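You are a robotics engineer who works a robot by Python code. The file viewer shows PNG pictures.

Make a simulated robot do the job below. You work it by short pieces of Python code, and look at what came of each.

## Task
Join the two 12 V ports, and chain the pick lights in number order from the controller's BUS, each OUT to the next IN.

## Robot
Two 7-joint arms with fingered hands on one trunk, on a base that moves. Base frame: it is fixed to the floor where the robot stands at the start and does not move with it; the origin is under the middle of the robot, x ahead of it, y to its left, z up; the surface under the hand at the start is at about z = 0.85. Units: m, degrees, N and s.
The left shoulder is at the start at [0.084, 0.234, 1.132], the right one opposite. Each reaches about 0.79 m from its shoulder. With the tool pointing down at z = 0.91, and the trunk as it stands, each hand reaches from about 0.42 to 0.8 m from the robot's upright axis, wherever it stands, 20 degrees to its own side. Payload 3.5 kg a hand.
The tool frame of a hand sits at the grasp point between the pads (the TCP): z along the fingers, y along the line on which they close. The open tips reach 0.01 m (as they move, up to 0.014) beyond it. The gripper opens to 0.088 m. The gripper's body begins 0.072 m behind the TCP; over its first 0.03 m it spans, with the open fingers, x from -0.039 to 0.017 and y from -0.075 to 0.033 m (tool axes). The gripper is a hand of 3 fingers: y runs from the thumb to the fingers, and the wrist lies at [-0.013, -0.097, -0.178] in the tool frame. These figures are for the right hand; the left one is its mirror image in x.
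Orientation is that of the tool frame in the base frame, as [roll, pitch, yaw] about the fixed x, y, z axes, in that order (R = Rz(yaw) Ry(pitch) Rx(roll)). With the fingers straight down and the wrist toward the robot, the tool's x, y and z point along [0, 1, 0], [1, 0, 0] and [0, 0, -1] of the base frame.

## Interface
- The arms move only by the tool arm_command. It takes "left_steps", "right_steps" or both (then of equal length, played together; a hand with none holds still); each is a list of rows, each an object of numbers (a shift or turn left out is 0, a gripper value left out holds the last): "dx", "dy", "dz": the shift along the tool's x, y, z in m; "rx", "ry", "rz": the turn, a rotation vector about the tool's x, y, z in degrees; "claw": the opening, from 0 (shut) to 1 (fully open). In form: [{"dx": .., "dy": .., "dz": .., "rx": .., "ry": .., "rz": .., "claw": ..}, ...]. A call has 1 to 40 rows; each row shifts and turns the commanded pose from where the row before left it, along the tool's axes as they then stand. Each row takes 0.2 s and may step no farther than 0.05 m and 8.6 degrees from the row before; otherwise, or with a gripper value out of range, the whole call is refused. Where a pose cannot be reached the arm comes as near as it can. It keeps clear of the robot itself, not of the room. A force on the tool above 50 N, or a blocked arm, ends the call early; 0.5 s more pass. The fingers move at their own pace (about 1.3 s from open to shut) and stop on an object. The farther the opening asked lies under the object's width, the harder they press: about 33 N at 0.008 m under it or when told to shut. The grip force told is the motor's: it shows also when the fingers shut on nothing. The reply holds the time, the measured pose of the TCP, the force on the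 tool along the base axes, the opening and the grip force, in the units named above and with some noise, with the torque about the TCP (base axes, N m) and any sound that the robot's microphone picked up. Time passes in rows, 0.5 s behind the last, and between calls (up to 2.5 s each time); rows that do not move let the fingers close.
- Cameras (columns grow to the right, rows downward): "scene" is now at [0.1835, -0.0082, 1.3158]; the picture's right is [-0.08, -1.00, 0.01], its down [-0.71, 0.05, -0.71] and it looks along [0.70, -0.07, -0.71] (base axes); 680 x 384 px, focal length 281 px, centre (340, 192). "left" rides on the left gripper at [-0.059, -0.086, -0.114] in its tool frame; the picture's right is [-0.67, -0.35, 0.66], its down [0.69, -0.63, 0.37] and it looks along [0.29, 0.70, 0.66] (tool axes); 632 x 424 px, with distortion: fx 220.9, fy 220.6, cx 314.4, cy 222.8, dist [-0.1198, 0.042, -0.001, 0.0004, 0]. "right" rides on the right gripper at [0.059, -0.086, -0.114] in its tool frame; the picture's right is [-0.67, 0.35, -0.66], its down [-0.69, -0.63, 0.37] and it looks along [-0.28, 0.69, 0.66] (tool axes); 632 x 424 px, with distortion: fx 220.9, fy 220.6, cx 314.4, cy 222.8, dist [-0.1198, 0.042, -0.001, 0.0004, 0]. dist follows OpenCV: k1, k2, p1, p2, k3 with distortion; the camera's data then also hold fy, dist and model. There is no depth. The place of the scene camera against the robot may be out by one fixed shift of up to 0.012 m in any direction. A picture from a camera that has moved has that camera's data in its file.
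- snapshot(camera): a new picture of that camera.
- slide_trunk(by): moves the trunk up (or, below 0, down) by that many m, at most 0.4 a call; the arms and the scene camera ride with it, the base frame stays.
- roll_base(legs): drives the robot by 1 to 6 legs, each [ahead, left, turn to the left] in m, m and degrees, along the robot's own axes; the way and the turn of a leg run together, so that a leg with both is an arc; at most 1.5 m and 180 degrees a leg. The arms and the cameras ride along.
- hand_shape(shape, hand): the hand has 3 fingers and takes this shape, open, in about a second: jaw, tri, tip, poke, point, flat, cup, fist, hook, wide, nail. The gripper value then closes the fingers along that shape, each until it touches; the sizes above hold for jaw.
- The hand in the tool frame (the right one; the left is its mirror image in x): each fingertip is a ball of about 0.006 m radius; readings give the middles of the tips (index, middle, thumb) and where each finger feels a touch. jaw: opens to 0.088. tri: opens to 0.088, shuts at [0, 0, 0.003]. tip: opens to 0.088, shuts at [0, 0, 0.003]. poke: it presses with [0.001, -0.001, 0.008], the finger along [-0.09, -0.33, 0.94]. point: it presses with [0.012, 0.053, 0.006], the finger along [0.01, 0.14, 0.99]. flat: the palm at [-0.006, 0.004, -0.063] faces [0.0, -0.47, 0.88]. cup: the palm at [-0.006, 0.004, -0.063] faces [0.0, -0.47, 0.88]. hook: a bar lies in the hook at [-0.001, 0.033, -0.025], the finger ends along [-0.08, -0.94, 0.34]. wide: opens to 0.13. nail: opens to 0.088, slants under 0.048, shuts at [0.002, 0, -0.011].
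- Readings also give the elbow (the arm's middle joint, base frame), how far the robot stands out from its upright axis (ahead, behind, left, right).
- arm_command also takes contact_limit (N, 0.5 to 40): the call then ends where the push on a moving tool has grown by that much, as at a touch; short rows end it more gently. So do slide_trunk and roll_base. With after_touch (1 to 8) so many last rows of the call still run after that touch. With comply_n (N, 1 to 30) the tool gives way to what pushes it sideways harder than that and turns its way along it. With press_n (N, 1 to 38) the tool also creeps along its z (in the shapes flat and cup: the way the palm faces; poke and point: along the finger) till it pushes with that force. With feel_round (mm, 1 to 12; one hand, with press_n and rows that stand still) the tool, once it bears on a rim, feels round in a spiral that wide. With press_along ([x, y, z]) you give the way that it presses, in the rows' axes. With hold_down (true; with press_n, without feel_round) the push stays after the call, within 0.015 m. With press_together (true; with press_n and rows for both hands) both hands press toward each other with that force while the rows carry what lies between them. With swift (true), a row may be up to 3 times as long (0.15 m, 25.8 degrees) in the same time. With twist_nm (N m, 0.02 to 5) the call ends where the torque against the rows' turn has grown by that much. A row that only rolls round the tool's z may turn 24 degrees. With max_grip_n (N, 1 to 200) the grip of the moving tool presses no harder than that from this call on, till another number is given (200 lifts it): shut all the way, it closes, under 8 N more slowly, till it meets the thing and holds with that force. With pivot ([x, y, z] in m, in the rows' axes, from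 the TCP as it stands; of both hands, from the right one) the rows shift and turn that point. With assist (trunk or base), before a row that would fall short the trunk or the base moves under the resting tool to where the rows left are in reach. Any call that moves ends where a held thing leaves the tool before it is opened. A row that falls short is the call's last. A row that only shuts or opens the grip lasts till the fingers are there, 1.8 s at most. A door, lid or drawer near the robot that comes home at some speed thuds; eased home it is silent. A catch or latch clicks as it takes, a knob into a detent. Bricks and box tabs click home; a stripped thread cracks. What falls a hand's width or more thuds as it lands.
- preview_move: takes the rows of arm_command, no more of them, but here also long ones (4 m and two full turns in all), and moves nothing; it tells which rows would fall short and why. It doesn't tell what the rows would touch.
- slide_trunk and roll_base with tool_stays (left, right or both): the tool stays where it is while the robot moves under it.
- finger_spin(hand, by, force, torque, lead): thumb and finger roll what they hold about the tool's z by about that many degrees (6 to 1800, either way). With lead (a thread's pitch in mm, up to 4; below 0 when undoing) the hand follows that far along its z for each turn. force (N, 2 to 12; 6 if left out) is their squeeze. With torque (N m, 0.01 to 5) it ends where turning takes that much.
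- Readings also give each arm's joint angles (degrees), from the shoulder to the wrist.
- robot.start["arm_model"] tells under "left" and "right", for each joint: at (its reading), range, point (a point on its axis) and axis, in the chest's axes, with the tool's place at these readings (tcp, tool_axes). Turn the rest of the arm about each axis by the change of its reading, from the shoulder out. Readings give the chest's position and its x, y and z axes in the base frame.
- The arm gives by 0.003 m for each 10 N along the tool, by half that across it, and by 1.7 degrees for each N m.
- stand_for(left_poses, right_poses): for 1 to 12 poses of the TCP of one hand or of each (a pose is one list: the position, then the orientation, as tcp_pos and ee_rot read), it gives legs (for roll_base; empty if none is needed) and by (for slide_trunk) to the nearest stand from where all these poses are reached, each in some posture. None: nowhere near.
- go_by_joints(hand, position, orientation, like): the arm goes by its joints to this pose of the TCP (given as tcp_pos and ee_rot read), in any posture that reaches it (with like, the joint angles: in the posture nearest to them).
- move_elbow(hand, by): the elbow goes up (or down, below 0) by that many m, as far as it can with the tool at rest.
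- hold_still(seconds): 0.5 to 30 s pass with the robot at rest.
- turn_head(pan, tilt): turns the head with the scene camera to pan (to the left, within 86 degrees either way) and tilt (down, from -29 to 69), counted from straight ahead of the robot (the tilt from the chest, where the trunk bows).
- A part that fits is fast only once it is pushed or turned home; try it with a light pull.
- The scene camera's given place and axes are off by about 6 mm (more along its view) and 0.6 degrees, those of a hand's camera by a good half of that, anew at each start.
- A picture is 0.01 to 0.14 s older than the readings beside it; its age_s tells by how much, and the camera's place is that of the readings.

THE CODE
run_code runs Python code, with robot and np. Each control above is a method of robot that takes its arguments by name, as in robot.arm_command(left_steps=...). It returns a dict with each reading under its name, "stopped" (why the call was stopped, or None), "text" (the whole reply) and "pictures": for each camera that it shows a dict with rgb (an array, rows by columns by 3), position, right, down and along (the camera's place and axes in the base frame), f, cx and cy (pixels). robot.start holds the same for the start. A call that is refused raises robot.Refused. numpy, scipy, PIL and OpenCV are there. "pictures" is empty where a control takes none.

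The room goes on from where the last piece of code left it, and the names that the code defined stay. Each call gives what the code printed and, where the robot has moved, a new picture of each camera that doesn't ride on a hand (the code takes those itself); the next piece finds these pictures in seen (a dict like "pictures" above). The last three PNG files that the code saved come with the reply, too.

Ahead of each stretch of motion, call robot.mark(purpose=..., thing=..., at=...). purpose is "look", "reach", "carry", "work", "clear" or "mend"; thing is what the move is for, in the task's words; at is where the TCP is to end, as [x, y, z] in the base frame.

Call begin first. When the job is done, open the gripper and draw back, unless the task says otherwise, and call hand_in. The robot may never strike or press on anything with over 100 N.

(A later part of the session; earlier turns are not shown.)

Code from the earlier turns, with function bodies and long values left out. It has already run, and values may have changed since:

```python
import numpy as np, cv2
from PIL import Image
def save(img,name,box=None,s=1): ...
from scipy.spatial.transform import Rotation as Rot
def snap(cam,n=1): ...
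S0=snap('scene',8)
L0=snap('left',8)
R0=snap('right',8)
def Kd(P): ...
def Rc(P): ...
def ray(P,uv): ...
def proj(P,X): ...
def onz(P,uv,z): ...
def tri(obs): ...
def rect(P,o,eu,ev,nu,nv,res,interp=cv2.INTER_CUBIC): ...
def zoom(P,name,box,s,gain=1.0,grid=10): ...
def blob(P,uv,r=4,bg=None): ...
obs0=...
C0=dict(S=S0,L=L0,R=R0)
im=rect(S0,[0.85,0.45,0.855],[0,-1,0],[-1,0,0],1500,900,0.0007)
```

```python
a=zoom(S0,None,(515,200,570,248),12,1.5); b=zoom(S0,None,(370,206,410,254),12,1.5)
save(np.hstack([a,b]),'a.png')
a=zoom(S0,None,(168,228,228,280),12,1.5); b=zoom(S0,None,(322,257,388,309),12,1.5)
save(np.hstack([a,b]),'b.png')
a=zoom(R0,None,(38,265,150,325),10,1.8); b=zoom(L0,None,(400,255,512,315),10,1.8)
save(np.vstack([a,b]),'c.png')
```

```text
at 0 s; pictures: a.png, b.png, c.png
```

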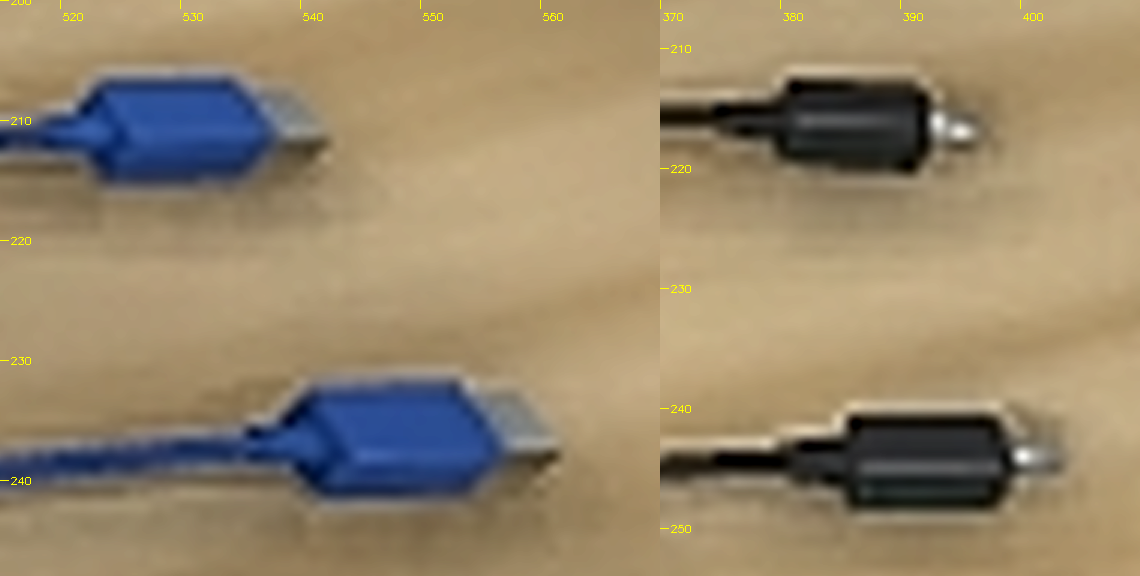

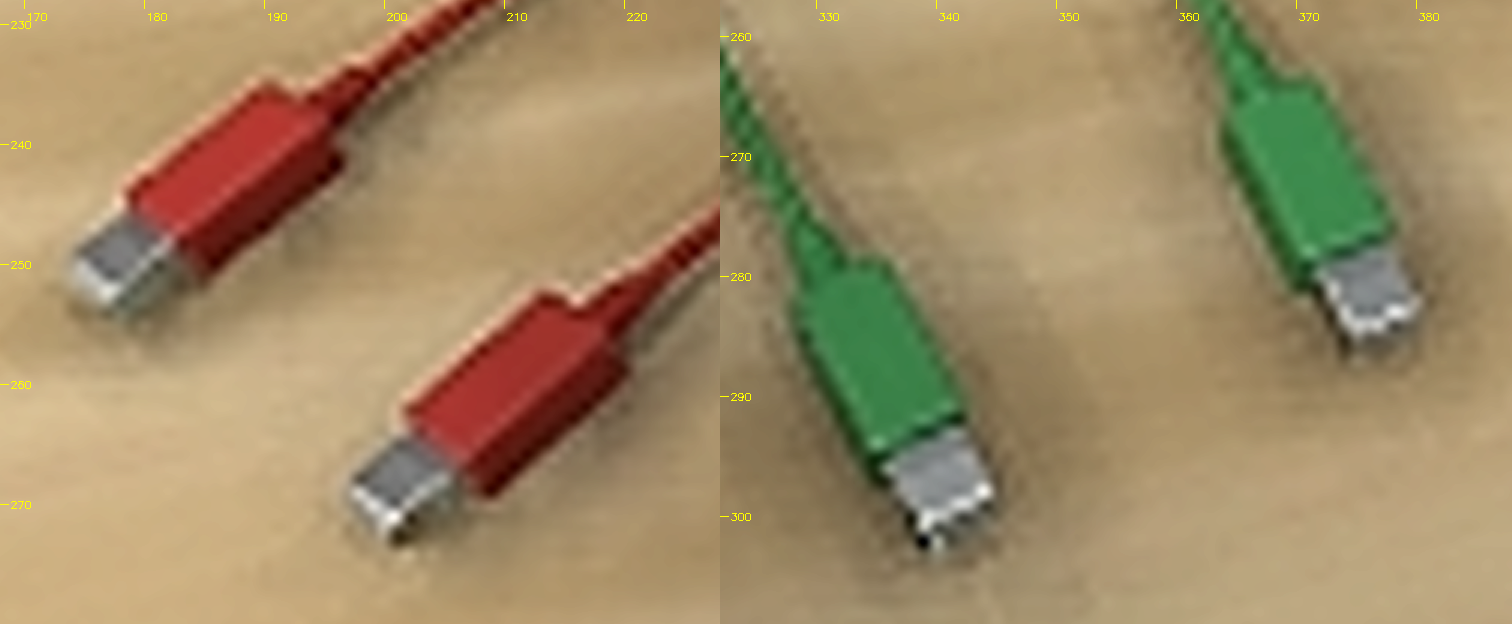

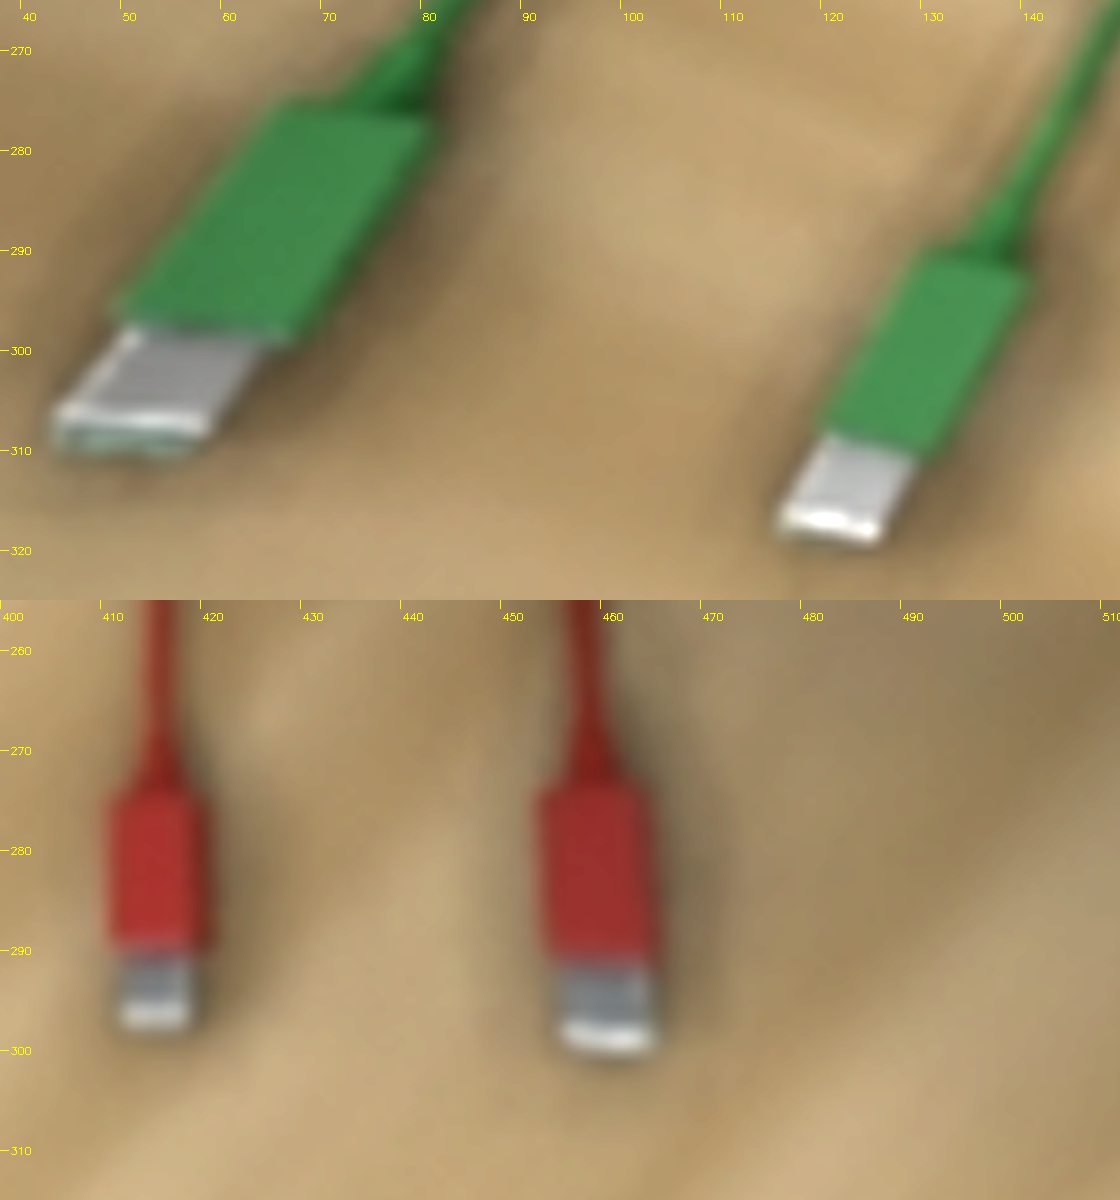

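```python
zoom(S0,'a.png',(200,230,680,384),3,1.6,grid=20)
zoom(R0,'b.png',(0,330,420,424),3.5,2.5,grid=20)
AM=robot.start['arm_model']
def RV(ax,deg):
    ax=np.array(ax,float); return Rot.from_rotvec(ax/np.linalg.norm(ax)*np.radians(deg)).as_matrix()
ARM={}
for h in ('left','right'):
    m=AM[h]; ax=np.array(m['axis']); ax/=np.linalg.norm(ax,axis=1)[:,None]
    T=np.array(m['tool_axes']).T; u,s,vt=np.linalg.svd(T)
    ARM[h]=dict(at=np.array(m['at']),rng=np.array(m['range']),pt=np.array(m['point']),ax=ax,tcp=np.array(m['tcp']),T=u@vt)
def rod(a,t):
    K=np.array([[0,-a[2],a[1]],[a[2],0,-a[0]],[-a[1],a[0],0]]); return np.eye(3)+np.sin(t)*K+(1-np.cos(t))*K@K
def fk(h,q,full=False):
    A=ARM[h]; R=np.eye(3); t=np.zeros(3); pts=[];axs=[]
    for i in range(7):
        pts.append(R@A['pt'][i]+t); axs.append(R@A['ax'][i])
        Ri=rod(A['ax'][i],np.radians(q[i]-A['at'][i])); ti=A['pt'][i]-Ri@A['pt'][i]
        t=R@ti+t; R=R@Ri
    p=R@A['tcp']+t; Rt=R@A['T']
    return (p,Rt,np.array(pts),np.array(axs)) if full else (p,Rt)
def ik(h,p,Rt,q0,it=60,qref=None):
    q=np.array(q0,float); A=ARM[h]; lo=A['rng'][:,0]+3; hi=A['rng'][:,1]-3
    for k in range(it):
        pp,RR,pts,axs=fk(h,q,True)
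        e=np.r_[p-pp,0.2*Rot.from_matrix(Rt@RR.T).as_rotvec()]
        if np.linalg.norm(e)<2e-4: break
        J=np.vstack([np.cross(axs,pp-pts).T,0.2*axs.T])
        free=np.ones(7,bool)
        for _ in range(2):
            Jf=J*free
            dq=np.degrees(Jf.T@np.linalg.solve(Jf@Jf.T+1e-4*np.eye(6),e))
            free&=~(((q<=lo+1e-6)&(dq<0))|((q>=hi-1e-6)&(dq>0)))
        dq*=min(1,15/max(1e-9,np.abs(dq).max()))
        q=np.clip(q+dq,lo,hi)
    return q,np.linalg.norm(e)
st=robot.start
Rch=np.array(st['chest axes']).T; pch=np.array(st['chest position'])
for h in ('left','right'):
    p,R_,pts,axs=fk(h,st[h+'_joint angles'],True); print(Rch@p+pch, st[h+'_tcp_pos']); print((pts@Rch.T+pch).round(3)); print('in tool',((pts[5:]-p)@R_).round(3),(axs[4:]@R_).round(2))
def toolR(h,theta,phi):
    # plug heading theta, hand leaned back by phi
    f=np.array([np.cos(np.radians(theta)),np.sin(np.radians(theta)),0]); up=np.array([0,0,1.]); c,s=np.cos(np.radians(phi)),np.sin(np.radians(phi))
    z=-up*c+f*s; fx=f*c+up*s
    x=-fx if h=='right' else fx
    return np.array([x,np.cross(z,x),z]).T
def rpy(R): return Rot.from_matrix(R).as_euler('xyz',degrees=True)
def pose(p,R): return [float(v) for v in np.r_[p,rpy(R)]]
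for P_ in ([0.71,0.302,0.905],[0.735,0.195,0.905],[0.78,0.0,0.905],[0.86,-0.36,0.905]):
    for h in ('right','left'):
        r=robot.stand_for(**{h+'_poses':[pose(P_,toolR(h,13.2,15))]}); print(h,P_,r['text'] if r else r)
```

```text
[0.46744212 0.25856404 1.15958766] [0.4709, 0.2578, 1.155]
[[0.06  0.174 1.117]
 [0.083 0.235 1.133]
 [0.12  0.315 1.153]
 [0.226 0.489 1.216]
 [0.286 0.431 1.264]
 [0.37  0.271 1.337]
 [0.403 0.271 1.293]]
in tool [[ 0.013 -0.097 -0.178]
 [ 0.013 -0.064 -0.134]] [[ 0.82 -0.43  0.37]
 [ 0.03 -0.99  0.12]
 [ 0.   -0.6  -0.8 ]]
[ 0.46716718 -0.16468845  1.16621715] [0.4713, -0.1661, 1.1626]
[[ 0.06  -0.172  1.117]
 [ 0.082 -0.23   1.142]
 [ 0.129 -0.297  1.181]
 [ 0.257 -0.434  1.281]
 [ 0.308 -0.359  1.312]
 [ 0.37  -0.177  1.344]
 [ 0.403 -0.177  1.3  ]]
in tool [[-0.013 -0.097 -0.178]
 [-0.013 -0.064 -0.134]] [[ 0.93  0.32 -0.16]
 [ 0.7  -0.11  0.71]
 [-0.    0.6   0.8 ]]
right [0.71, 0.302, 0.905] legs: [[0.0, 0.075, 0.0], [0.0, 0.0, 60.0]]
by: -0.1
left [0.71, 0.302, 0.905] legs: [[0.0, 0.075, 0.0], [0.0, 0.0, -30.0]]
by: -0.1
right [0.735, 0.195, 0.905] legs: [[0.0, 0.0, 60.0]]
by: -0.1
left [0.735, 0.195, 0.905] legs: [[0.0, 0.0, -30.0]]
by: -0.1
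right [0.78, 0.0, 0.905] legs: [[0.075, 0.075, 0.0], [0.0, 0.0, 15.0]]
by: -0.1
left [0.78, 0.0, 0.905] legs: [[0.0, 0.0, -60.0]]
by: -0.1
right [0.86, -0.36, 0.905] legs: [[0.15, -0.3, 0.0], [0.0, 0.0, 15.0]]
by: -0.1
left [0.86, -0.36, 0.905] legs: [[0.075, -0.225, 0.0], [0.0, 0.0, -60.0]]
by: -0.1
at 0 s; pictures: scene, a.png, b.png
```

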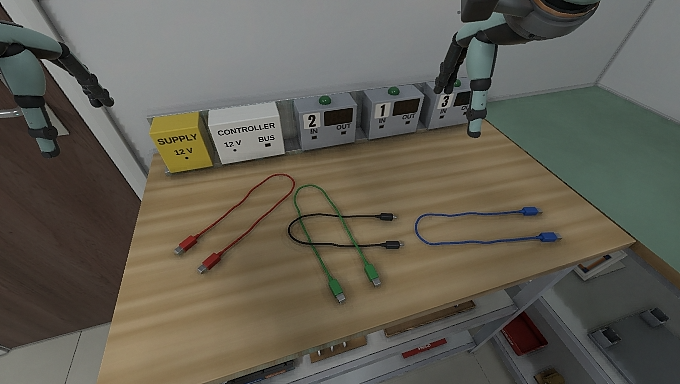

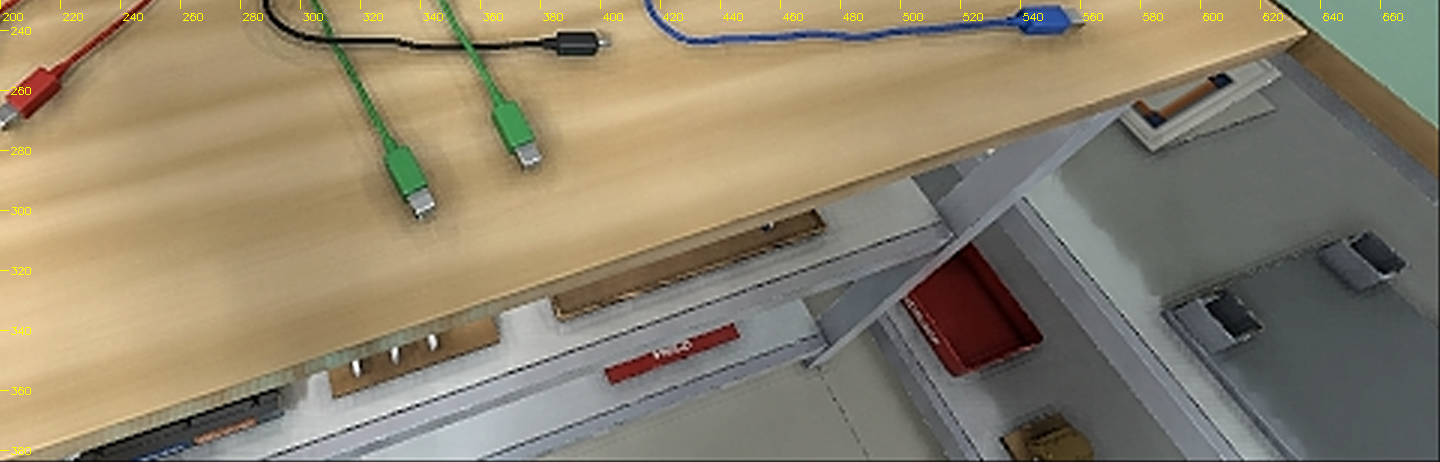

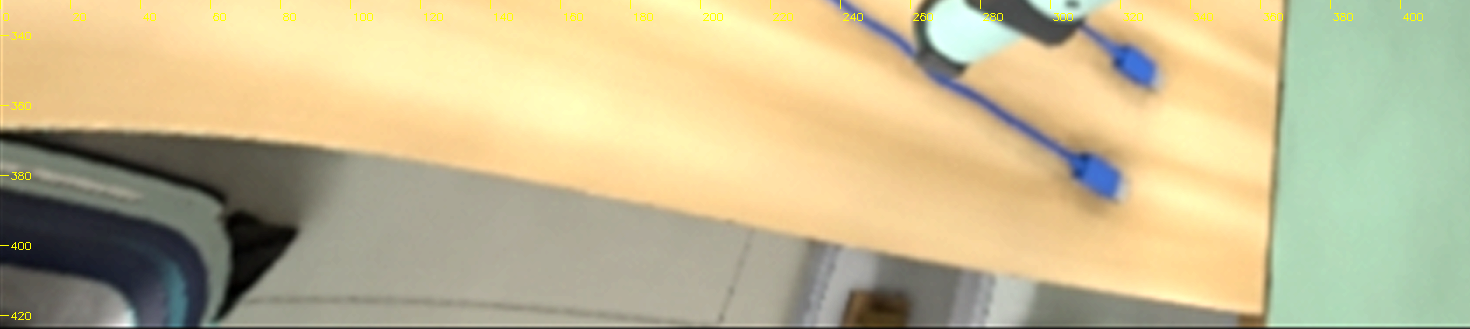

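```python
th=np.radians(13.2); nv=np.array([np.cos(th),np.sin(th),0]); tv=np.array([-np.sin(th),np.cos(th),0])
ab=lambda X: np.array([np.array(X)@nv,np.array(X)@tv,np.array(X)[...,2]]).T.round(4)
print('leg foot',ab(onz(S0,(470,351),0.0)))
print('table edge',ab(onz(S0,[(200,378),(380,326),(633,240),(493,120),(153,155),(98,380)],0.85)))
for z in (0.1,0.15,0.2,0.25,0.3):
    print(z,onz(R0,[(0,368),(30,375),(62,387),(66,400),(62,420),(84,396)],z).round(3).tolist())
print('side shelf',ab(onz(R0,[(228,400),(228,420)],0.1)),ab(onz(S0,[(490,332),(530,382)],0.1)))
print('green',ab(onz(S0,[(640,240),(679,272)],0.85)),ab(onz(R0,[(362,420),(367,335)],0.85)))
# box corners
for nm,s_,l_,r_ in [('C top-front-left',(208.7,125),(331.5,177),(138.5,16.5)),('C top-front-right',(278.7,114.5),(375.5,113),(220,87)),('C top-back-right',(275,101.7),(355,110.5),(235,76)),('C bot-front-right',(284.5,153),(397.5,146.5),(203.7,124))]:
    print(nm,ab(tri([(L0,l_),(R0,r_)])[0]),tri([(L0,l_),(R0,r_)])[1])
print('lamp',ab(tri([(L0,(396.3,64)),(R0,(274.5,119.2))])[0]))
```

```text
leg foot [ 0.349  -0.7072  0.    ]
table edge [[ 0.3243  0.1012  0.85  ]
 [ 0.312  -0.1677  0.85  ]
 [ 0.3101 -0.7277  0.85  ]
 [ 0.7822 -0.7662  0.85  ]
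 [ 0.8942  0.2316  0.85  ]
 [ 0.3647  0.2352  0.85  ]]
0.1 [[0.229, 0.041, 0.1], [0.229, -0.024, 0.1], [0.225, -0.113, 0.1], [0.205, -0.151, 0.1], [0.172, -0.187, 0.1], [0.222, -0.182, 0.1]]
0.15 [[0.235, 0.034, 0.15], [0.236, -0.028, 0.15], [0.231, -0.113, 0.15], [0.213, -0.149, 0.15], [0.181, -0.183, 0.15], [0.229, -0.179, 0.15]]
0.2 [[0.242, 0.028, 0.2], [0.242, -0.031, 0.2], [0.238, -0.113, 0.2], [0.22, -0.147, 0.2], [0.19, -0.18, 0.2], [0.236, -0.176, 0.2]]
0.25 [[0.249, 0.022, 0.25], [0.249, -0.035, 0.25], [0.245, -0.112, 0.25], [0.228, -0.146, 0.25], [0.199, -0.176, 0.25], [0.243, -0.173, 0.25]]
0.3 [[0.255, 0.016, 0.3], [0.256, -0.038, 0.3], [0.252, -0.112, 0.3], [0.236, -0.144, 0.3], [0.208, -0.173, 0.3], [0.25, -0.169, 0.3]]
side shelf [[ 0.2188 -0.7343  0.1   ]
 [ 0.1487 -0.7653  0.1   ]] [[ 0.3708 -0.7798  0.1   ]
 [ 0.1806 -0.8049  0.1   ]]
green [[ 0.3058 -0.7416  0.85  ]
 [ 0.2319 -0.7374  0.85  ]] [[ 0.3042 -0.7432  0.85  ]
 [ 0.505  -0.7418  0.85  ]]
C top-front-left [0.7818 0.0632 0.9791] [array([0.6, 0.5]), array([ 0.6, -0.8])]
C top-front-right [ 0.779  -0.0928  0.9819] [array([1.2, 1.1]), array([ 1.1, -1.3])]
C top-back-right [ 0.8476 -0.0937  0.9807] [array([0.9, 0.8]), array([ 0.8, -0.9])]
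C bot-front-right [ 0.7851 -0.0941  0.8655] [array([0.6, 0.6]), array([ 0.6, -0.6])]
lamp [ 0.8139 -0.2143  0.9851]
at 0 s; pictures: none, as the robot has not moved
```

```python
from scipy.ndimage import gaussian_filter
def boxP(x0,x1,w,h): return np.array([[1,0,0,x1],[-1,0,0,-x0],[0,1,0,w/2],[0,-1,0,w/2],[0,0,1,h/2],[0,0,-1,h/2]],float)
def coneP(x0,x1,r0,r1,n=8,ph=0.0):
    s=(r1-r0)/(x1-x0); a=np.arange(n)*2*np.pi/n+ph
    return np.vstack([[[1,0,0,x1],[-1,0,0,-x0]],np.c_[-s*np.ones(n),np.cos(a),np.sin(a),(r0-s*x0)*np.ones(n)]])
def flat_model(d):
    Lb,Wb,Hb,Ln,Wn,Hn=d
    c=0.002; k=0.5
    nose=np.vstack([boxP(0,Ln,Wn,Hn),[[k,1,0,Wn/2+k*(Ln-c)],[k,-1,0,Wn/2+k*(Ln-c)],[k,0,1,Hn/2+k*(Ln-c)],[k,0,-1,Hn/2+k*(Ln-c)]]])
    return [boxP(-Lb,0,Wb,Hb),nose,coneP(-Lb-0.012,-Lb,0.0022,0.0034,6),coneP(-Lb-0.03,-Lb-0.012,0.0019,0.0019,4)]
def barrel_model(d):
    Lb,Db,Ln,Dn=d
    return [coneP(-Lb,0,Db/2,Db/2,12),coneP(0,Ln,Dn/2,Dn/2,8),coneP(-Lb-0.012,-Lb,0.002,0.003,6),coneP(-Lb-0.03,-Lb-0.012,0.0017,0.0017,4)]
def cast(o,D,polys):
    best=np.full(len(D),np.inf); lab=np.full(len(D),-1); off=0
    for Pl in polys:
        den=D@Pl[:,:3].T; num=Pl[:,3]-Pl[:,:3]@o
        with np.errstate(divide='ignore',invalid='ignore'): t=num/den
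        tin=np.where(den<0,t,-np.inf); tout=np.where(den>0,t,np.inf).min(1)
        f=tin.argmax(1); ti=tin.max(1); hit=(ti<tout)&(ti>0)&(ti<best)
        best[hit]=ti[hit]; lab[hit]=f[hit]+off; off+=len(Pl)
    return lab,off
class Patch:
    def __init__(s,P,pts,pad=3,ss=4,sig=0.7,mask=None):
        uv=proj(P,pts); H,W=P['rgb'].shape[:2]
        x0,y0=np.maximum(np.floor(uv.min(0)-pad-2).astype(int),0); x1,y1=np.minimum(np.ceil(uv.max(0)+pad+3).astype(int),[W,H])
        s.box=(x0,y0,x1,y1); s.P=P; s.ss=ss; s.sig=sig; s.h=y1-y0; s.w=x1-x0
        u,v=np.meshgrid(x0+(np.arange(s.w*ss)+.5)/ss-.5,y0+(np.arange(s.h*ss)+.5)/ss-.5)
        rs=np.random.RandomState(0); u=u+rs.uniform(-.5,.5,u.shape)/ss; v=v+rs.uniform(-.5,.5,u.shape)/ss
        s.D=ray(P,np.c_[u.ravel(),v.ravel()]); s.img=P['rgb'][y0:y1,x0:x1].astype(float)
        m=np.zeros((s.h,s.w),np.uint8); cv2.fillConvexPoly(m,cv2.convexHull(np.round(uv-[x0,y0]).astype(np.int32)),1)
        s.m=cv2.dilate(m,cv2.getStructuringElement(cv2.MORPH_ELLIPSE,(2*pad+1,2*pad+1)))>0
        if mask is not None: s.m&=mask[y0:y1,x0:x1]
    def res(s,p,R,polys,ret=False):
        lab,n=cast((s.P['position']-p)@R,s.D@R,polys); lab=lab.reshape(s.h*s.ss,s.w*s.ss); cols=[]
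        def dn(a): return cv2.GaussianBlur(cv2.resize(a.astype(np.float32),(s.w,s.h),interpolation=cv2.INTER_AREA),(0,0),s.sig)
        for l in np.unique(lab):
            if l>=0: cols.append(dn(lab==l))
        bg=dn(lab<0); yy,xx=np.mgrid[-1:1:s.h*1j,-1:1:s.w*1j]
        cols+=[bg,bg*xx,bg*yy,bg*xx*yy,bg*xx*xx,bg*yy*yy,bg*cv2.GaussianBlur(1-bg,(0,0),3)]
        A=np.array(cols).reshape(len(cols),-1).T; mm=s.m.ravel(); y=s.img.reshape(-1,3)
        mu=y[mm].mean(0); c=np.linalg.solve(A[mm].T@A[mm]+0.05*np.eye(len(cols)),A[mm].T@(y[mm]-mu))
        if ret: return (A@c+mu).reshape(s.h,s.w,3)
        return (A[mm]@c-(y[mm]-mu)).ravel()
def gn(f,x,step,it=12,verbose=False):
    x=np.array(x,float); step=np.array(step,float); r=f(x); lam=1e-3
    for k in range(it):
        J=np.array([(f(x+np.eye(len(x))[i]*step)-f(x-np.eye(len(x))[i]*step))/2 for i in range(len(x))]).T
        H=J.T@J; g=J.T@r; ok=False
        for _ in range(5):
            d=-np.linalg.solve(H+lam*np.diag(np.diag(H))+1e-9*np.eye(len(x)),g); d*=min(1,6/np.abs(d).max())
            r2=f(x+d*step)
            if r2@r2<r@r: x=x+d*step; r=r2; lam/=3; ok=True; break
            lam=max(lam*8,0.05)
        if not ok or np.abs(d).max()<0.05: break
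    return x,np.sqrt(np.mean(r**2))
def Rz(d): return RV([0,0,1],d)
def hull_pts(p,R,Lb=0.03,Ln=0.012,w=0.009,back=0.008):
    return np.array([p+R@np.array([x,y,z]) for x in (-Lb-back,Ln) for y in (-w,w) for z in (-w*.85,w*.85)])
def show_fit(items,name,s=8):
    rows=[]
    for pa,p,R,polys in items:
        a=np.vstack([pa.img,pa.res(p,R,polys,True)*pa.m[...,None]]); rows.append(cv2.resize(np.clip(a*1.4,0,255).astype(np.uint8),None,fx=s,fy=s,interpolation=cv2.INTER_CUBIC))
    H=max(r.shape[0] for r in rows); save(np.hstack([np.pad(r,((0,H-r.shape[0]),(0,4),(0,0))) for r in rows]),name)
import time
init={'redA':((181.5,247.5),141),'redB':((205,266),141),'grnL':((338,295),198),'grnR':((373.5,279.5),198),'bluF':((535.5,211),-90),'bluN':((554,237),-90)}
d0=np.array([0.030,0.015,0.012,0.011,0.0117,0.007]); items=[]; PL={}
t0=time.time()
for k,(uv,a) in init.items():
    p=onz(S0,uv,0.856); pa=Patch(S0,hull_pts(p,Rz(a)),sig=0.5)
    f=lambda x: pa.res(np.r_[x[:2],0.856],Rz(x[2]),flat_model(d0))
    x,e=gn(f,[p[0],p[1],a],[3e-4,3e-4,1])
    f=lambda x: pa.res(np.r_[x[:2],0.856],Rz(x[2]),flat_model(x[3:]))
    x,e=gn(f,np.r_[x,d0],[3e-4,3e-4,1]+[4e-4]*6)
    print(k,x.round(4),round(e,1)); PL[k]=x[:3]; items.append((pa,np.r_[x[:2],0.856],Rz(x[2]),flat_model(x[3:])))
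for k,(uv,a) in {'blkF':((392,216.7),-92),'blkN':((399,244.5),-90)}.items():
    p=onz(S0,uv,0.856); pa=Patch(S0,hull_pts(p,Rz(a),0.024),sig=0.5)
    f=lambda x: pa.res(np.r_[x[:2],0.856],Rz(x[2]),barrel_model(x[3:]))
    x,e=gn(f,np.r_[p[:2],a,0.025,0.014,0.009,0.0055],[3e-4,3e-4,1]+[4e-4]*4)
    print(k,x.round(4),round(e,1)); PL[k]=x[:3]; items.append((pa,np.r_[x[:2],0.856],Rz(x[2]),barrel_model(x[3:])))
show_fit(items,'a.png',5); print(time.time()-t0)
```

```text
redA [5.099000e-01 2.604000e-01 1.441878e+02 2.690000e-02 1.490000e-02
 1.160000e-02 1.300000e-02 1.290000e-02 9.900000e-03] 10.4
redB [4.678000e-01 2.065000e-01 1.412751e+02 2.620000e-02 1.560000e-02
 1.100000e-02 1.160000e-02 1.280000e-02 7.600000e-03] 11.0
grnL [ 3.964000e-01 -3.010000e-02  2.027815e+02  2.560000e-02  1.460000e-02
  8.600000e-03  1.170000e-02  1.290000e-02  3.300000e-03] 7.6
grnR [ 4.196000e-01 -9.540000e-02  1.974837e+02  2.720000e-02  1.480000e-02
  9.600000e-03  1.160000e-02  1.260000e-02  5.000000e-03] 6.7
bluF [ 5.53600e-01 -4.75700e-01 -8.98061e+01  2.68000e-02  1.53000e-02
  1.12000e-02  1.23000e-02  1.34000e-02  8.30000e-03] 8.0
bluN [ 4.84200e-01 -4.73900e-01 -9.11302e+01  2.73000e-02  1.45000e-02
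  1.14000e-02  1.41000e-02  1.15000e-02  7.50000e-03] 7.9
blkF [ 5.58200e-01 -1.57000e-01 -9.78565e+01  2.51000e-02  1.46000e-02
  8.60000e-03  6.30000e-03] 9.3
blkN [ 4.87600e-01 -1.54700e-01 -9.46892e+01  2.50000e-02  1.52000e-02
  8.40000e-03  5.20000e-03] 10.2
16.893351793289185
at 0 s; pictures: a.png
```

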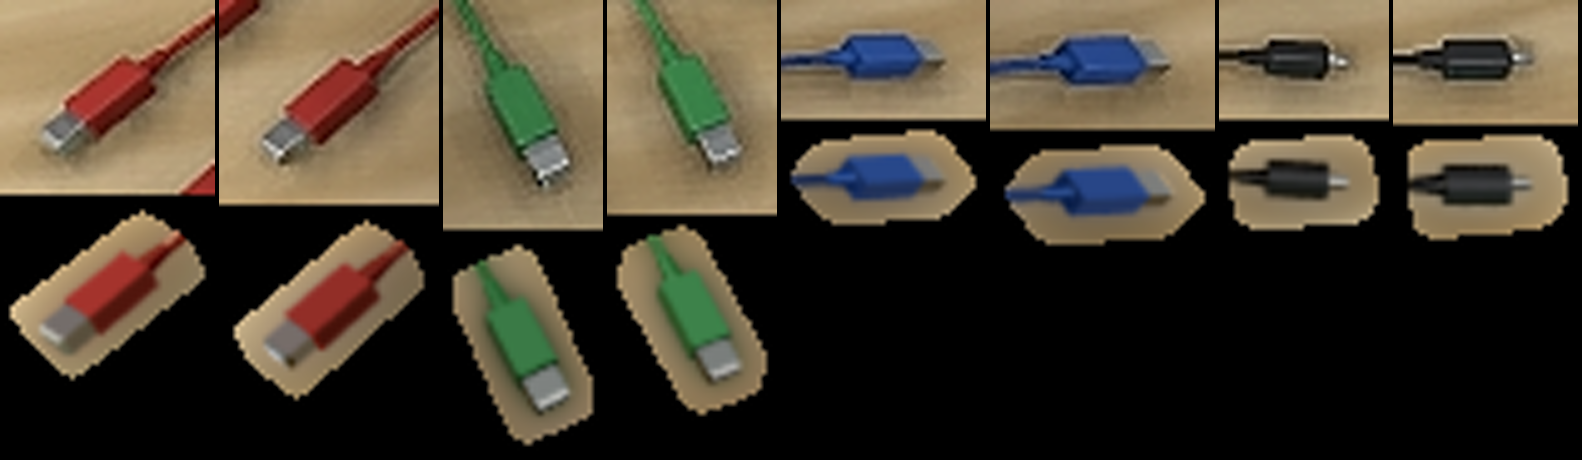

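```python
def Rof(r,h): return Rot.from_euler('xyz',r[h+'_ee_rot'],degrees=True).as_matrix()
Rr=Rof(st,'right'); pr=np.array(st['right_tcp_pos'])
im=zoom(S0,None,(400,0,640,150),5,1.4)
for x in (-0.039,-0.024,0.0,0.02):
    for y,c in ((0.033,(255,0,0)),(-0.03,(0,0,255))):
        pts=[(proj(S0,pr+Rr@np.array([x,y,z]))-[400,0])*5 for z in (-0.072,-0.04,0)]
        for q in pts: cv2.circle(im,tuple(q.astype(int)),3,c,-1)
save(im,'a.png')
zoom(R0,'b.png',(290,160,632,424),3.5,1.8,grid=20)
# reach study in panel frame
def chest_at(a0,b0,hd,dz=0):
    B=Rz(13.2+hd); o=a0*nv+b0*tv
    return o+B@np.array([0.0231,-0.0026,1.1225+dz]), B@Rch
def AB(a,b,z): return a*nv+b*tv+np.array([0,0,z])
rs=np.random.RandomState(1)
def solve(h,p,R,ch,q0=None,n=6):
    pc,Rcx=ch; pl=Rcx.T@(p-pc); Rl=Rcx.T@R; A=ARM[h]; best=None
    for i in range(n):
        qq=(A['at'] if q0 is None else q0) if i==0 else rs.uniform(A['rng'][:,0],A['rng'][:,1])
        q,e=ik(h,pl,Rl,qq,40)
        if best is None or e<best[1]: best=(q,e)
        if e<1e-3: break
    return best
for phi in (15,22):
  for hd in (0,15,30,45):
    ch=chest_at(0.04,0,hd); out=[]
    for b in np.arange(-0.45,0.31,0.075):
        q,e=solve('right',AB(0.765,b,0.904),toolR('right',13.2,phi),ch,n=3); out.append(int(e*1000))
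    print(phi,hd,out)
```

```text
15 0 [80, 54, 35, 23, 18, 21, 31, 51, 75, 99, 144]
15 15 [48, 20, 0, 0, 0, 0, 0, 0, 17, 54, 88]
15 30 [39, 0, 0, 0, 0, 0, 0, 0, 0, 0, 30]
15 45 [36, 0, 0, 0, 0, 0, 0, 0, 0, 0, 0]
22 0 [66, 39, 17, 6, 1, 3, 16, 34, 59, 104, 137]
22 15 [35, 3, 0, 0, 0, 0, 0, 0, 2, 39, 82]
22 30 [21, 38, 0, 0, 0, 0, 0, 0, 0, 0, 16]
22 45 [27, 0, 0, 0, 0, 0, 0, 0, 0, 0, 0]
at 0 s; pictures: a.png, b.png
```

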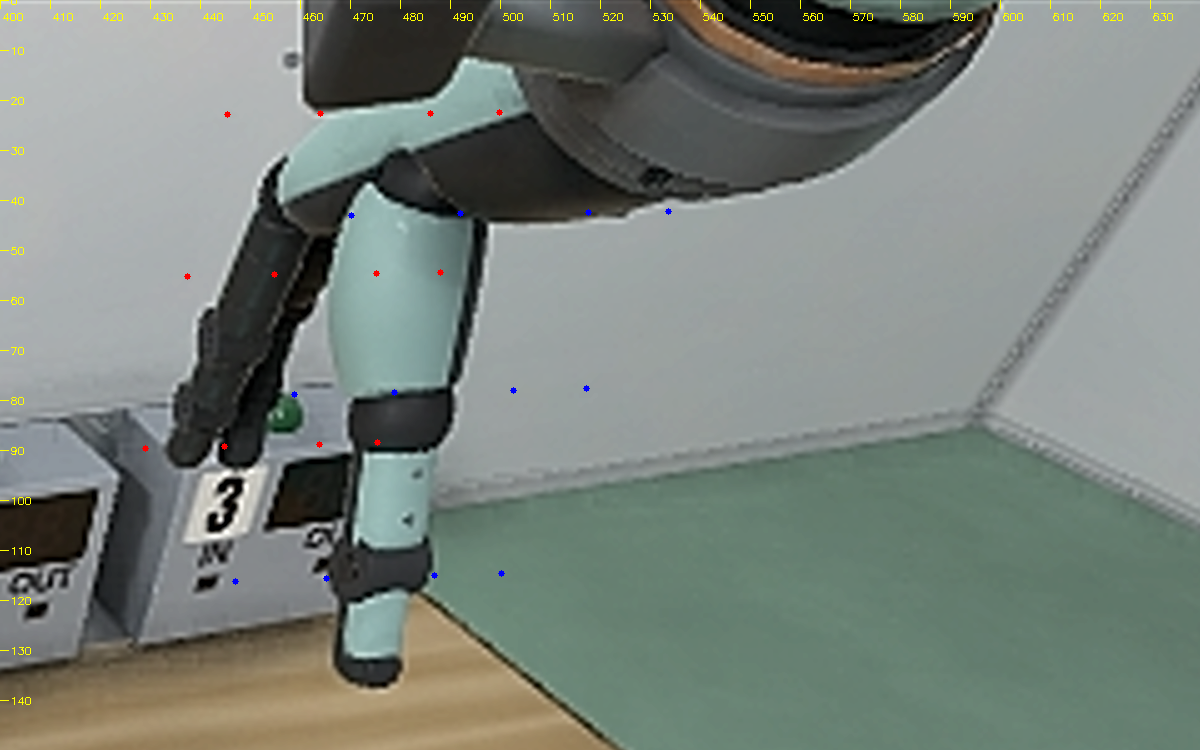

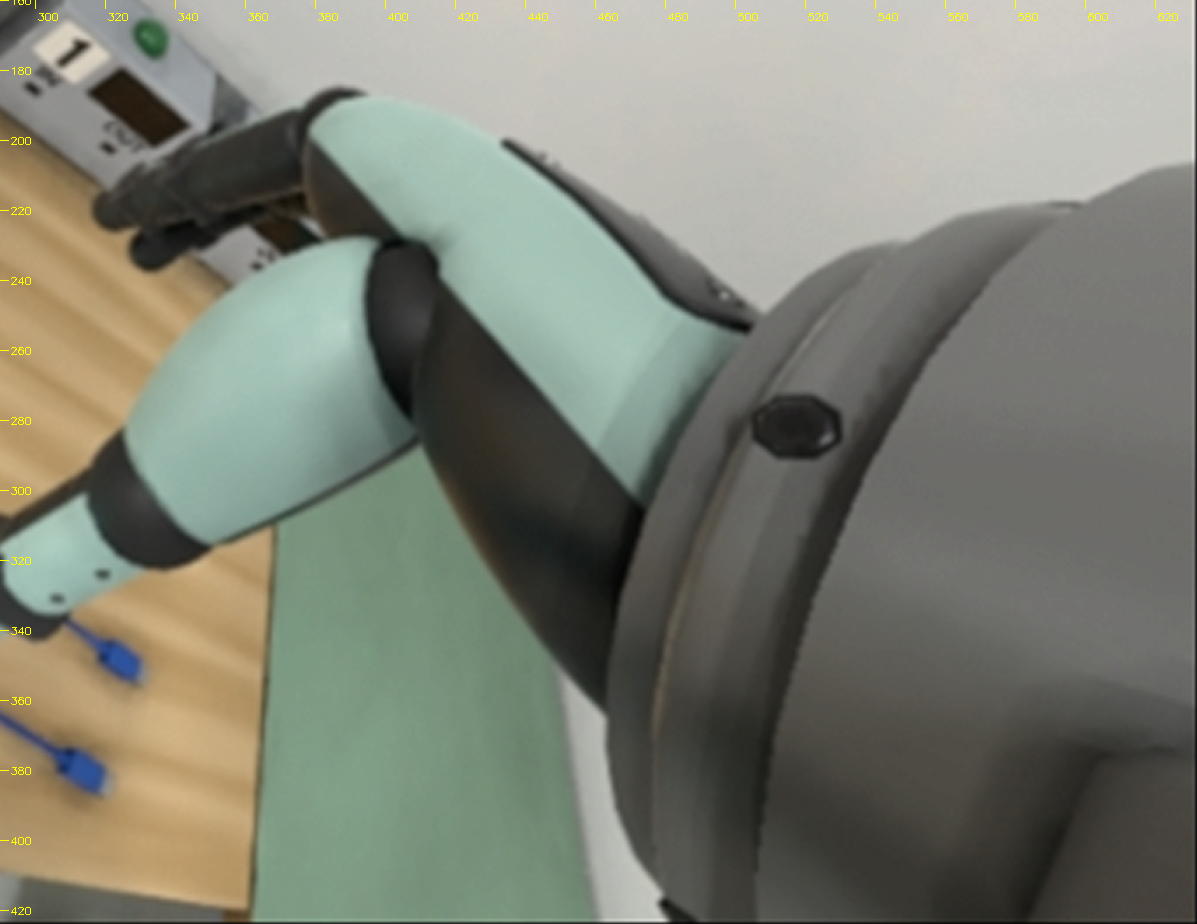

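```python
def rowto(p0,R0_,p1,R1):
    d=R0_.T@(np.array(p1)-p0); r=Rot.from_matrix(R0_.T@R1).as_rotvec(degrees=True)
    return dict(dx=float(d[0]),dy=float(d[1]),dz=float(d[2]),rx=float(r[0]),ry=float(r[1]),rz=float(r[2]))
for x in (0.66,0.70,0.74,0.78,0.82,0.86):
    r=robot.preview_move(right_steps=[rowto(pr,Rr,[x,-0.14,0.904],toolR('right',0,12))]); print(x,r['text'],'\n')
print(r.keys())
```

```text
0.66 right hand would fall short: row 1 (row 1: joint 7 at its end (1 is at the shoulder); short by 0.18 m and 50.0 degrees; another posture of the arm reaches the last pose; with assist the robot looks for a place from which the rows are in reach)
right fingertips at the last pose, as now bent (base frame): [[0.655, -0.09, 0.903], [0.668, -0.089, 0.905], [0.659, -0.189, 0.905]] 

0.7 right hand would fall short: row 1 (row 1: joint 7 at its end (1 is at the shoulder); short by 0.2 m and 52.0 degrees; the last pose is in reach with the trunk moved by -0.1 m; with assist the robot looks for a place from which the rows are in reach)
right fingertips at the last pose, as now bent (base frame): [[0.695, -0.09, 0.903], [0.708, -0.089, 0.905], [0.699, -0.189, 0.905]] 

0.74 right hand would fall short: row 1 (row 1: joint 7 at its end (1 is at the shoulder); short by 0.224 m and 54.0 degrees; the last pose is in reach with the trunk moved by -0.1 m; with assist the robot looks for a place from which the rows are in reach)
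right fingertips at the last pose, as now bent (base frame): [[0.735, -0.09, 0.903], [0.748, -0.089, 0.905], [0.739, -0.189, 0.905]] 

0.78 right hand would fall short: row 1 (row 1: joint 7 at its end (1 is at the shoulder); short by 0.253 m and 56.0 degrees; no clear posture reaches the last pose from here; it does with the base 0.1 m ahead and 0.0 to the left and the trunk moved by -0.15; with assist the robot looks for a place from which the rows are in reach)
right fingertips at the last pose, as now bent (base frame): [[0.775, -0.09, 0.903], [0.788, -0.089, 0.905], [0.779, -0.189, 0.905]] 

0.82 right hand would fall short: row 1 (row 1: joint 7 at its end (1 is at the shoulder); short by 0.278 m and 57.0 degrees; no clear posture reaches the last pose from here; it does with the base 0.2 m ahead and 0.0 to the left; with assist the robot looks for a place from which the rows are in reach)
right fingertips at the last pose, as now bent (base frame): [[0.815, -0.09, 0.903], [0.828, -0.089, 0.905], [0.819, -0.189, 0.905]] 

0.86 right hand would fall short: row 1 (row 1: joint 7 at its end (1 is at the shoulder); short by 0.306 m and 60.0 degrees; no clear posture reaches the last pose from here; it does with the base 0.2 m ahead and 0.0 to the left and the trunk moved by -0.15; with assist the robot looks for a place from which the rows are in reach)
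right fingertips at the last pose, as now bent (base frame): [[0.855, -0.09, 0.903], [0.868, -0.089, 0.905], [0.859, -0.189, 0.905]] 

dict_keys(['stopped', 'text', 'right hand would fall short', 'right fingertips at the last pose, as now bent (base frame)', 'pictures'])
at 0 s; pictures: scene
```

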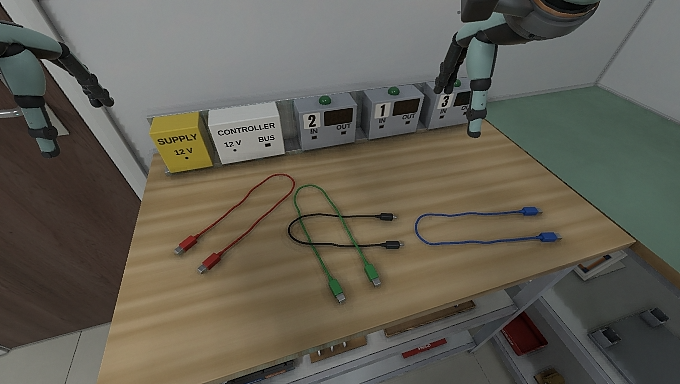

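```python
def sols(h,p,R,ch,n=60):
    pc,Rcx=ch; pl=Rcx.T@(p-pc); Rl=Rcx.T@R; A=ARM[h]; out=[]
    for i in range(n):
        q,e=ik(h,pl,Rl,rs.uniform(A['rng'][:,0],A['rng'][:,1]),50)
        if e<1e-3:
            el=Rcx@fk(h,q,True)[2][3]+pc; out.append(np.r_[q,el[2]])
    return np.array(out)
def summ(S):
    if len(S)==0: print('   none'); return
    for sg in (1,-1):
        T=S[np.sign(S[:,5])==sg]
        if len(T)==0: continue
        T=T[np.argsort(T[:,7])]
        for i in sorted(set([0,len(T)//2,len(T)-1])): print('   ',T[i,:7].round(0),T[i,7].round(2))
for nm,(a,b,thp),hd in [('blk pick',(0.512,-0.27,-105),20),('ins',(0.765,0.024,0),35),('grn pick',(0.405,-0.187,185),0),('red pick',(0.568,0.128,128),35)]:
    print(nm,hd); summ(sols('right',AB(a,b,0.86 if a<0.7 else 0.904),toolR('right',13.2+thp,12),chest_at(0.03,0.0,hd)))
for nm,(a,b,thp),hd in [('ins',(0.765,0.024,0),-35),('grn pick',(0.395,-0.119,185),0),('red pick',(0.568,0.128,128),-10),('blk pick',(0.512,-0.27,-105),-35)]:
    print('LEFT',nm,hd); summ(sols('left',AB(a,b,0.86 if a<0.7 else 0.904),toolR('left',13.2+thp,12),chest_at(0.03,-0.1,hd)))
```

```text
blk pick 20
    [ 22.  -6.  35. 139. 108. 132. 118.] 0.83
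    [   2.   63.    1.  137.  160.  129. -162.] 0.98
    [ -35.  144.    5.  135. -155.   60.  -66.] 1.3
    [  16.    3.   28.  138.   36. -139.   50.] 0.82
    [   6.   88.  -14.  138.   72. -108.  120.] 1.09
    [ 119.   99. -144.  139.   59.  -84.  134.] 1.22
ins 35
    [ 58.  24.  39.  69. 161. 129.  57.] 0.96
    [ 90.  10.  99.  70.  99. 123.  21.] 1.07
    [114.  25. 144.  69.  74.  86.  23.] 1.2
    [  55.   28.   32.   69.   78. -125.  -29.] 0.96
    [ 90.  77. -98.  70. 152. -47. -58.] 1.17
    [ 113.   68. -144.   68. -161.  -41.  -89.] 1.23
grn pick 0
    [  88.   48.  -87.  117. -154.  148.  -70.] 1.12
    [ 124.   36. -128.  116. -100.   90.  -41.] 1.26
    [ 136.   23. -144.  116.  -78.   68.  -41.] 1.3
    [  86.   48.  -84.  117.  152. -156. -123.] 1.1
    [ 123.   37. -128.  116.  133.  -91. -167.] 1.26
red pick 35
    [  74.   39.  -54.   59. -150.  159.  -39.] 1.05
    [108.  -6. 132.  59.  15. 137. -87.] 1.13
    [ 112.   33. -144.   58.  -44.  105.  -31.] 1.19
    [  99.  -12.  110.   59.  -26. -161. -147.] 1.09
    [ 111.   34. -141.   59. -161. -106. -143.] 1.19
    [ 112.   33. -144.   58. -158. -105. -145.] 1.19
LEFT ins -35
    [ 52.  34.  53.  68. 147. 149.  29.] 0.97
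    [ 74.  26.  86.  68.  96. 154.  -3.] 1.03
    [ 111.   85. -144.   67.  -11.   54.   56.] 1.22
    [  50.   37.   49.   67.   92. -144.  -30.] 0.96
    [  97.   32.  120.   68.  -21. -121.  -98.] 1.14
    [ 111.   44.  144.   67.  -61.  -95. -115.] 1.21
LEFT grn pick 0
    [  93.   11.  -81.   83. -154.  161.  -67.] 1.08
    [ 109.   11. -100.   83. -109.  124.  -44.] 1.16
    [ 134.   -1. -130.   82.  -60.   91.  -47.] 1.25
    [  97.   12.  -87.   83.  161. -147. -117.] 1.11
    [  98.   12.  -87.   83.  161. -146. -118.] 1.11
    [ 103.   12.  -93.   83.  158. -135. -128.] 1.13
LEFT red pick -10
    [ 34.  14.   0. 111.  84. 161. 144.] 0.86
    [  46.   53.  -35.  111.  139.  158. -165.] 0.98
    [ 124.   54. -144.  111. -128.   72.  -73.] 1.27
    [  35.    6.    6.  111.   28. -150.   89.] 0.86
    [  42.  -18.   28.  111.  -16. -116.   47.] 0.88
    [ 116.   61. -131.  112.   91.  -84.  147.] 1.24
LEFT blk pick -35
    [  63.   35.  -37.   73. -140.  143.    7.] 1.0
    [105. -20. 118.  74.  25. 158. -87.] 1.1
    [ 107.   44. -121.   74.  -47.   87.   10.] 1.19
    [  61.   31.  -29.   73.  156. -155.  -51.] 0.98
    [  86.   48.  -82.   74.  161. -104.  -95.] 1.11
    [ 117.   35. -144.   73. -154.  -84. -136.] 1.22
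at 0 s; pictures: none, as the robot has not moved
```

```python
def track(h,q,poses,ch,knull=0.15):
    pc,Rcx=ch; A=ARM[h]; lo,hi=A['rng'].T; Q=[]; worst=0; E=[]
    for p,R in poses:
        pl=Rcx.T@(p-pc); Rl=Rcx.T@R
        pp,RR,pts,axs=fk(h,q,True); J=np.vstack([np.cross(axs,pp-pts).T,0.2*axs.T]); nul=np.linalg.svd(J)[2][-1]
        g=np.clip(35-(q-lo),0,None)-np.clip(35-(hi-q),0,None)
        q=q+nul*np.clip(nul@g*knull,-4,4)
        q,e=ik(h,pl,Rl,q,15); worst=max(worst,e); Q.append(q); E.append((Rcx@fk(h,q,True)[2][3]+pc))
        if e>0.004: return None
    Q=np.array(Q); return Q,np.minimum(Q-lo,hi-Q).min(),np.array(E)
def path(h,keys,phi=12):
    out=[]
    for k0,k1 in zip(keys[:-1],keys[1:]):
        k0=np.array(k0,float);k1=np.array(k1,float); n=int(max(np.linalg.norm(k1[:3]-k0[:3])/0.04,abs(k1[3]-k0[3])/8,1))+1
        for s in np.linspace(0,1,n+1)[(1 if out else 0):]:
            k=k0+(k1-k0)*s; out.append((AB(*k[:3]),toolR(h,13.2+k[3],phi)))
    return out
def study(h,keys,stand,n=14,show=2):
    ch=chest_at(*stand); ps=path(h,keys); S=sols(h,*ps[-1],ch,n); res=[]
    for s in S:
        r=track(h,s[:7],ps[::-1],ch)
        if r and r[2][:,2].min()>0.95: res.append(r)
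    res.sort(key=lambda r:-r[1])
    print(h,stand,len(res),'/',len(S))
    for r in res[:show]: print('    m',round(r[1]),'pick',r[0][-1].round(0),'ins',r[0][0].round(0),'elbow z',r[2][[-1,0],2].round(2),r[2][:,2].min().round(2))
    return res
kb=[(0.512,-0.27,0.86,-105),(0.6,-0.46,0.89,-80),(0.66,-0.2,0.94,-30),(0.72,0.024,0.904,0),(0.765,0.024,0.904,0)]
kb2=[(0.445,-0.24,0.86,-115),(0.5,-0.2,0.94,-100),(0.72,0.132,0.904,0),(0.765,0.132,0.904,0)]
t0=time.time()
for stand in [(0.02,0.0,30),(0.02,0.08,30),(0.02,0.0,42),(0.02,0.08,42)]:
    study('right',kb,stand); study('right',kb2,stand)
print(time.time()-t0)
```

```text
right (0.02, 0.0, 30) 5 / 9
    m 3 pick [117.  15. 144. 141. 140.  62.  44.] ins [ 91.   9.  97.  58. 104. 115.  31.] elbow z [1.2  1.08] 1.01
    m 3 pick [117.  15. 144. 141. 140.  62.  44.] ins [110.  21. 142.  57.  76.  87.  30.] elbow z [1.2  1.18] 1.13
right (0.02, 0.0, 30) 0 / 9
right (0.02, 0.08, 30) 6 / 11
    m 8 pick [105.  25. 134. 136. -10. -77. -96.] ins [ 106.   24.  132.   61.  -41. -100. -100.] elbow z [1.16 1.16] 1.14
    m 7 pick [ 82.   7. 118. 137.   0. -99. -59.] ins [  88.   16.   98.   62.    7. -126.  -75.] elbow z [1.02 1.08] 1.02
right (0.02, 0.08, 30) 0 / 9
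right (0.02, 0.0, 42) 0 / 7
right (0.02, 0.0, 42) 0 / 9
right (0.02, 0.08, 42) 7 / 9
    m 4 pick [108.  55. 133. 135. 124.  77.  22.] ins [113.  44. 143.  73.  66.  91.  10.] elbow z [1.21 1.22] 1.19
    m 4 pick [ 73.  26. 125. 137. 116. 111.  49.] ins [ 76.  24.  90.  74.  94. 150.   0.] elbow z [1.   1.03] 1.0
right (0.02, 0.08, 42) 0 / 6
1.9893970489501953
at 0 s; pictures: none, as the robot has not moved
```

```python
def best(h,keys,stand,n=12):
    ch=chest_at(*stand); ps=path(h,keys); S=sols(h,*ps[-1],ch,n); b=None
    for s in S:
        r=track(h,s[:7],ps[::-1],ch)
        if r and r[2][:,2].min()>0.95:
            sc=min(r[1],r[0][:,3].min()-25)
            if b is None or sc>b[0]: b=(sc,)+r
    return b
def keys_for(pk,bp): 
    return [(pk[0],pk[1],0.86,pk[2]),(pk[0]+0.03,pk[1],0.93,pk[2]*0.9+pk[3]*0.1),(0.70,bp,0.91,pk[3]),(0.765,bp,0.904,pk[3])]
jobs={'blkF>S12':keys_for((0.512,-0.27,-105,0),0.132),'blkN>C12':keys_for((0.445,-0.24,-115,0),0.024),
'grnR>BUS ccw':keys_for((0.405,-0.187,185,360),-0.056),'grnL>1IN cw':keys_for((0.395,-0.119,185,0),-0.366),
'grnR>2IN ccw':keys_for((0.405,-0.187,185,360),-0.176),
'redA>1IN':keys_for((0.568,0.128,128,0),-0.366),'redB>BUS':keys_for((0.512,0.083,128,0),-0.056),
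'bluF>2OUT':keys_for((0.432,-0.579,-103,0),-0.256),'bluN>3IN':keys_for((0.365,-0.563,-103,0),-0.55)}
t0=time.time(); B0=np.arange(-0.5,0.31,0.1)
print(' '*24,' '.join('%4.1f'%b for b in B0))
for nm,ks in jobs.items():
    for h,hds in (('right',(30,45)),('left',(-30,-45))):
        for hd in hds:
            row=[]
            for b0 in B0:
                r=best(h,ks,(0.02,b0,hd),8) if abs(b0-ks[-1][1])<0.45 else None
                row.append('%4d'%r[0] if r else '   .')
            print('%-13s %-5s %4d'%(nm,h,hd),' '.join(row))
print(time.time()-t0)
```

```text
-0.5 -0.4 -0.3 -0.2 -0.1 -0.0  0.1  0.2  0.3
blkF>S12      right   30    .    .    .    .    .    3    .   24    3
blkF>S12      right   45    .    .    .    .    .    .    6   15   11
blkF>S12      left   -30    .    .    .    .    6    .    .    .    .
blkF>S12      left   -45    .    .    .    .   27   29    .    .    .
blkN>C12      right   30    .    .    .    .    .    .    .    .   14
blkN>C12      right   45    .    .    .    .    .    .    .    5    3
blkN>C12      left   -30    .    .    .   22    3    9    .    .    .
blkN>C12      left   -45    .    .   -8   28   31   39   21    .    .
grnR>BUS ccw  right   30    .    .    .    .    .    .    .    .    .
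grnR>BUS ccw  right   45    .    .    .    .    .    .    .    3    .
grnR>BUS ccw  left   -30    .    .    .   17    .    .    .    .    .
grnR>BUS ccw  left   -45    .    .    6   11   16   20    6    .    .
grnL>1IN cw   right   30    .    .   27    .   16    .    .    .    .
grnL>1IN cw   right   45    .   26   23   15    7    .    .    .    .
grnL>1IN cw   left   -30    .    .    .    .    .    .    .    .    .
grnL>1IN cw   left   -45    .    .    .    .    .    .    .    .    .
grnR>2IN ccw  right   30    .    .    .    .    .    .    .    .    .
grnR>2IN ccw  right   45    .    .    .    .    .    .    .    .    .
grnR>2IN ccw  left   -30    .    3    .   24   25    .    .    .    .
grnR>2IN ccw  left   -45    .    .    .    .    .   32    9    .    .
redA>1IN      right   30    .    .    .    .    .    .    .    .    .
redA>1IN      right   45    .    .    .    .   11    .    .    .    .
redA>1IN      left   -30   23   15   16    3    .    .    .    .    .
redA>1IN      left   -45   39   19   22   13   13    .    .    .    .
redB>BUS      right   30    .    .    .    .   19    3   31   18    .
redB>BUS      right   45    .    .    .   15   26   24   26   12    .
redB>BUS      left   -30    .    .    9   10    3    .    3    .    .
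redB>BUS      left   -45    .    .    .    3    3    3    .    .    .
bluF>2OUT     right   30    .    .    .    3    .    4    .    .    .
bluF>2OUT     right   45    .    .    .    4    3   14    .    .    .
bluF>2OUT     left   -30   18   32   27    .    .    .    .    .    .
bluF>2OUT     left   -45    3    .   37   15    .    .    .    .    .
bluN>3IN      right   30    .    .    .    .    .    .    .    .    .
bluN>3IN      right   45    .    .    .    .    .    .    .    .    .
bluN>3IN      left   -30   25   10    .    .    .    .    .    .    .
bluN>3IN      left   -45   13   26   20    .    .    .    .    .    .
36.13243532180786
at 0 s; pictures: none, as the robot has not moved
```

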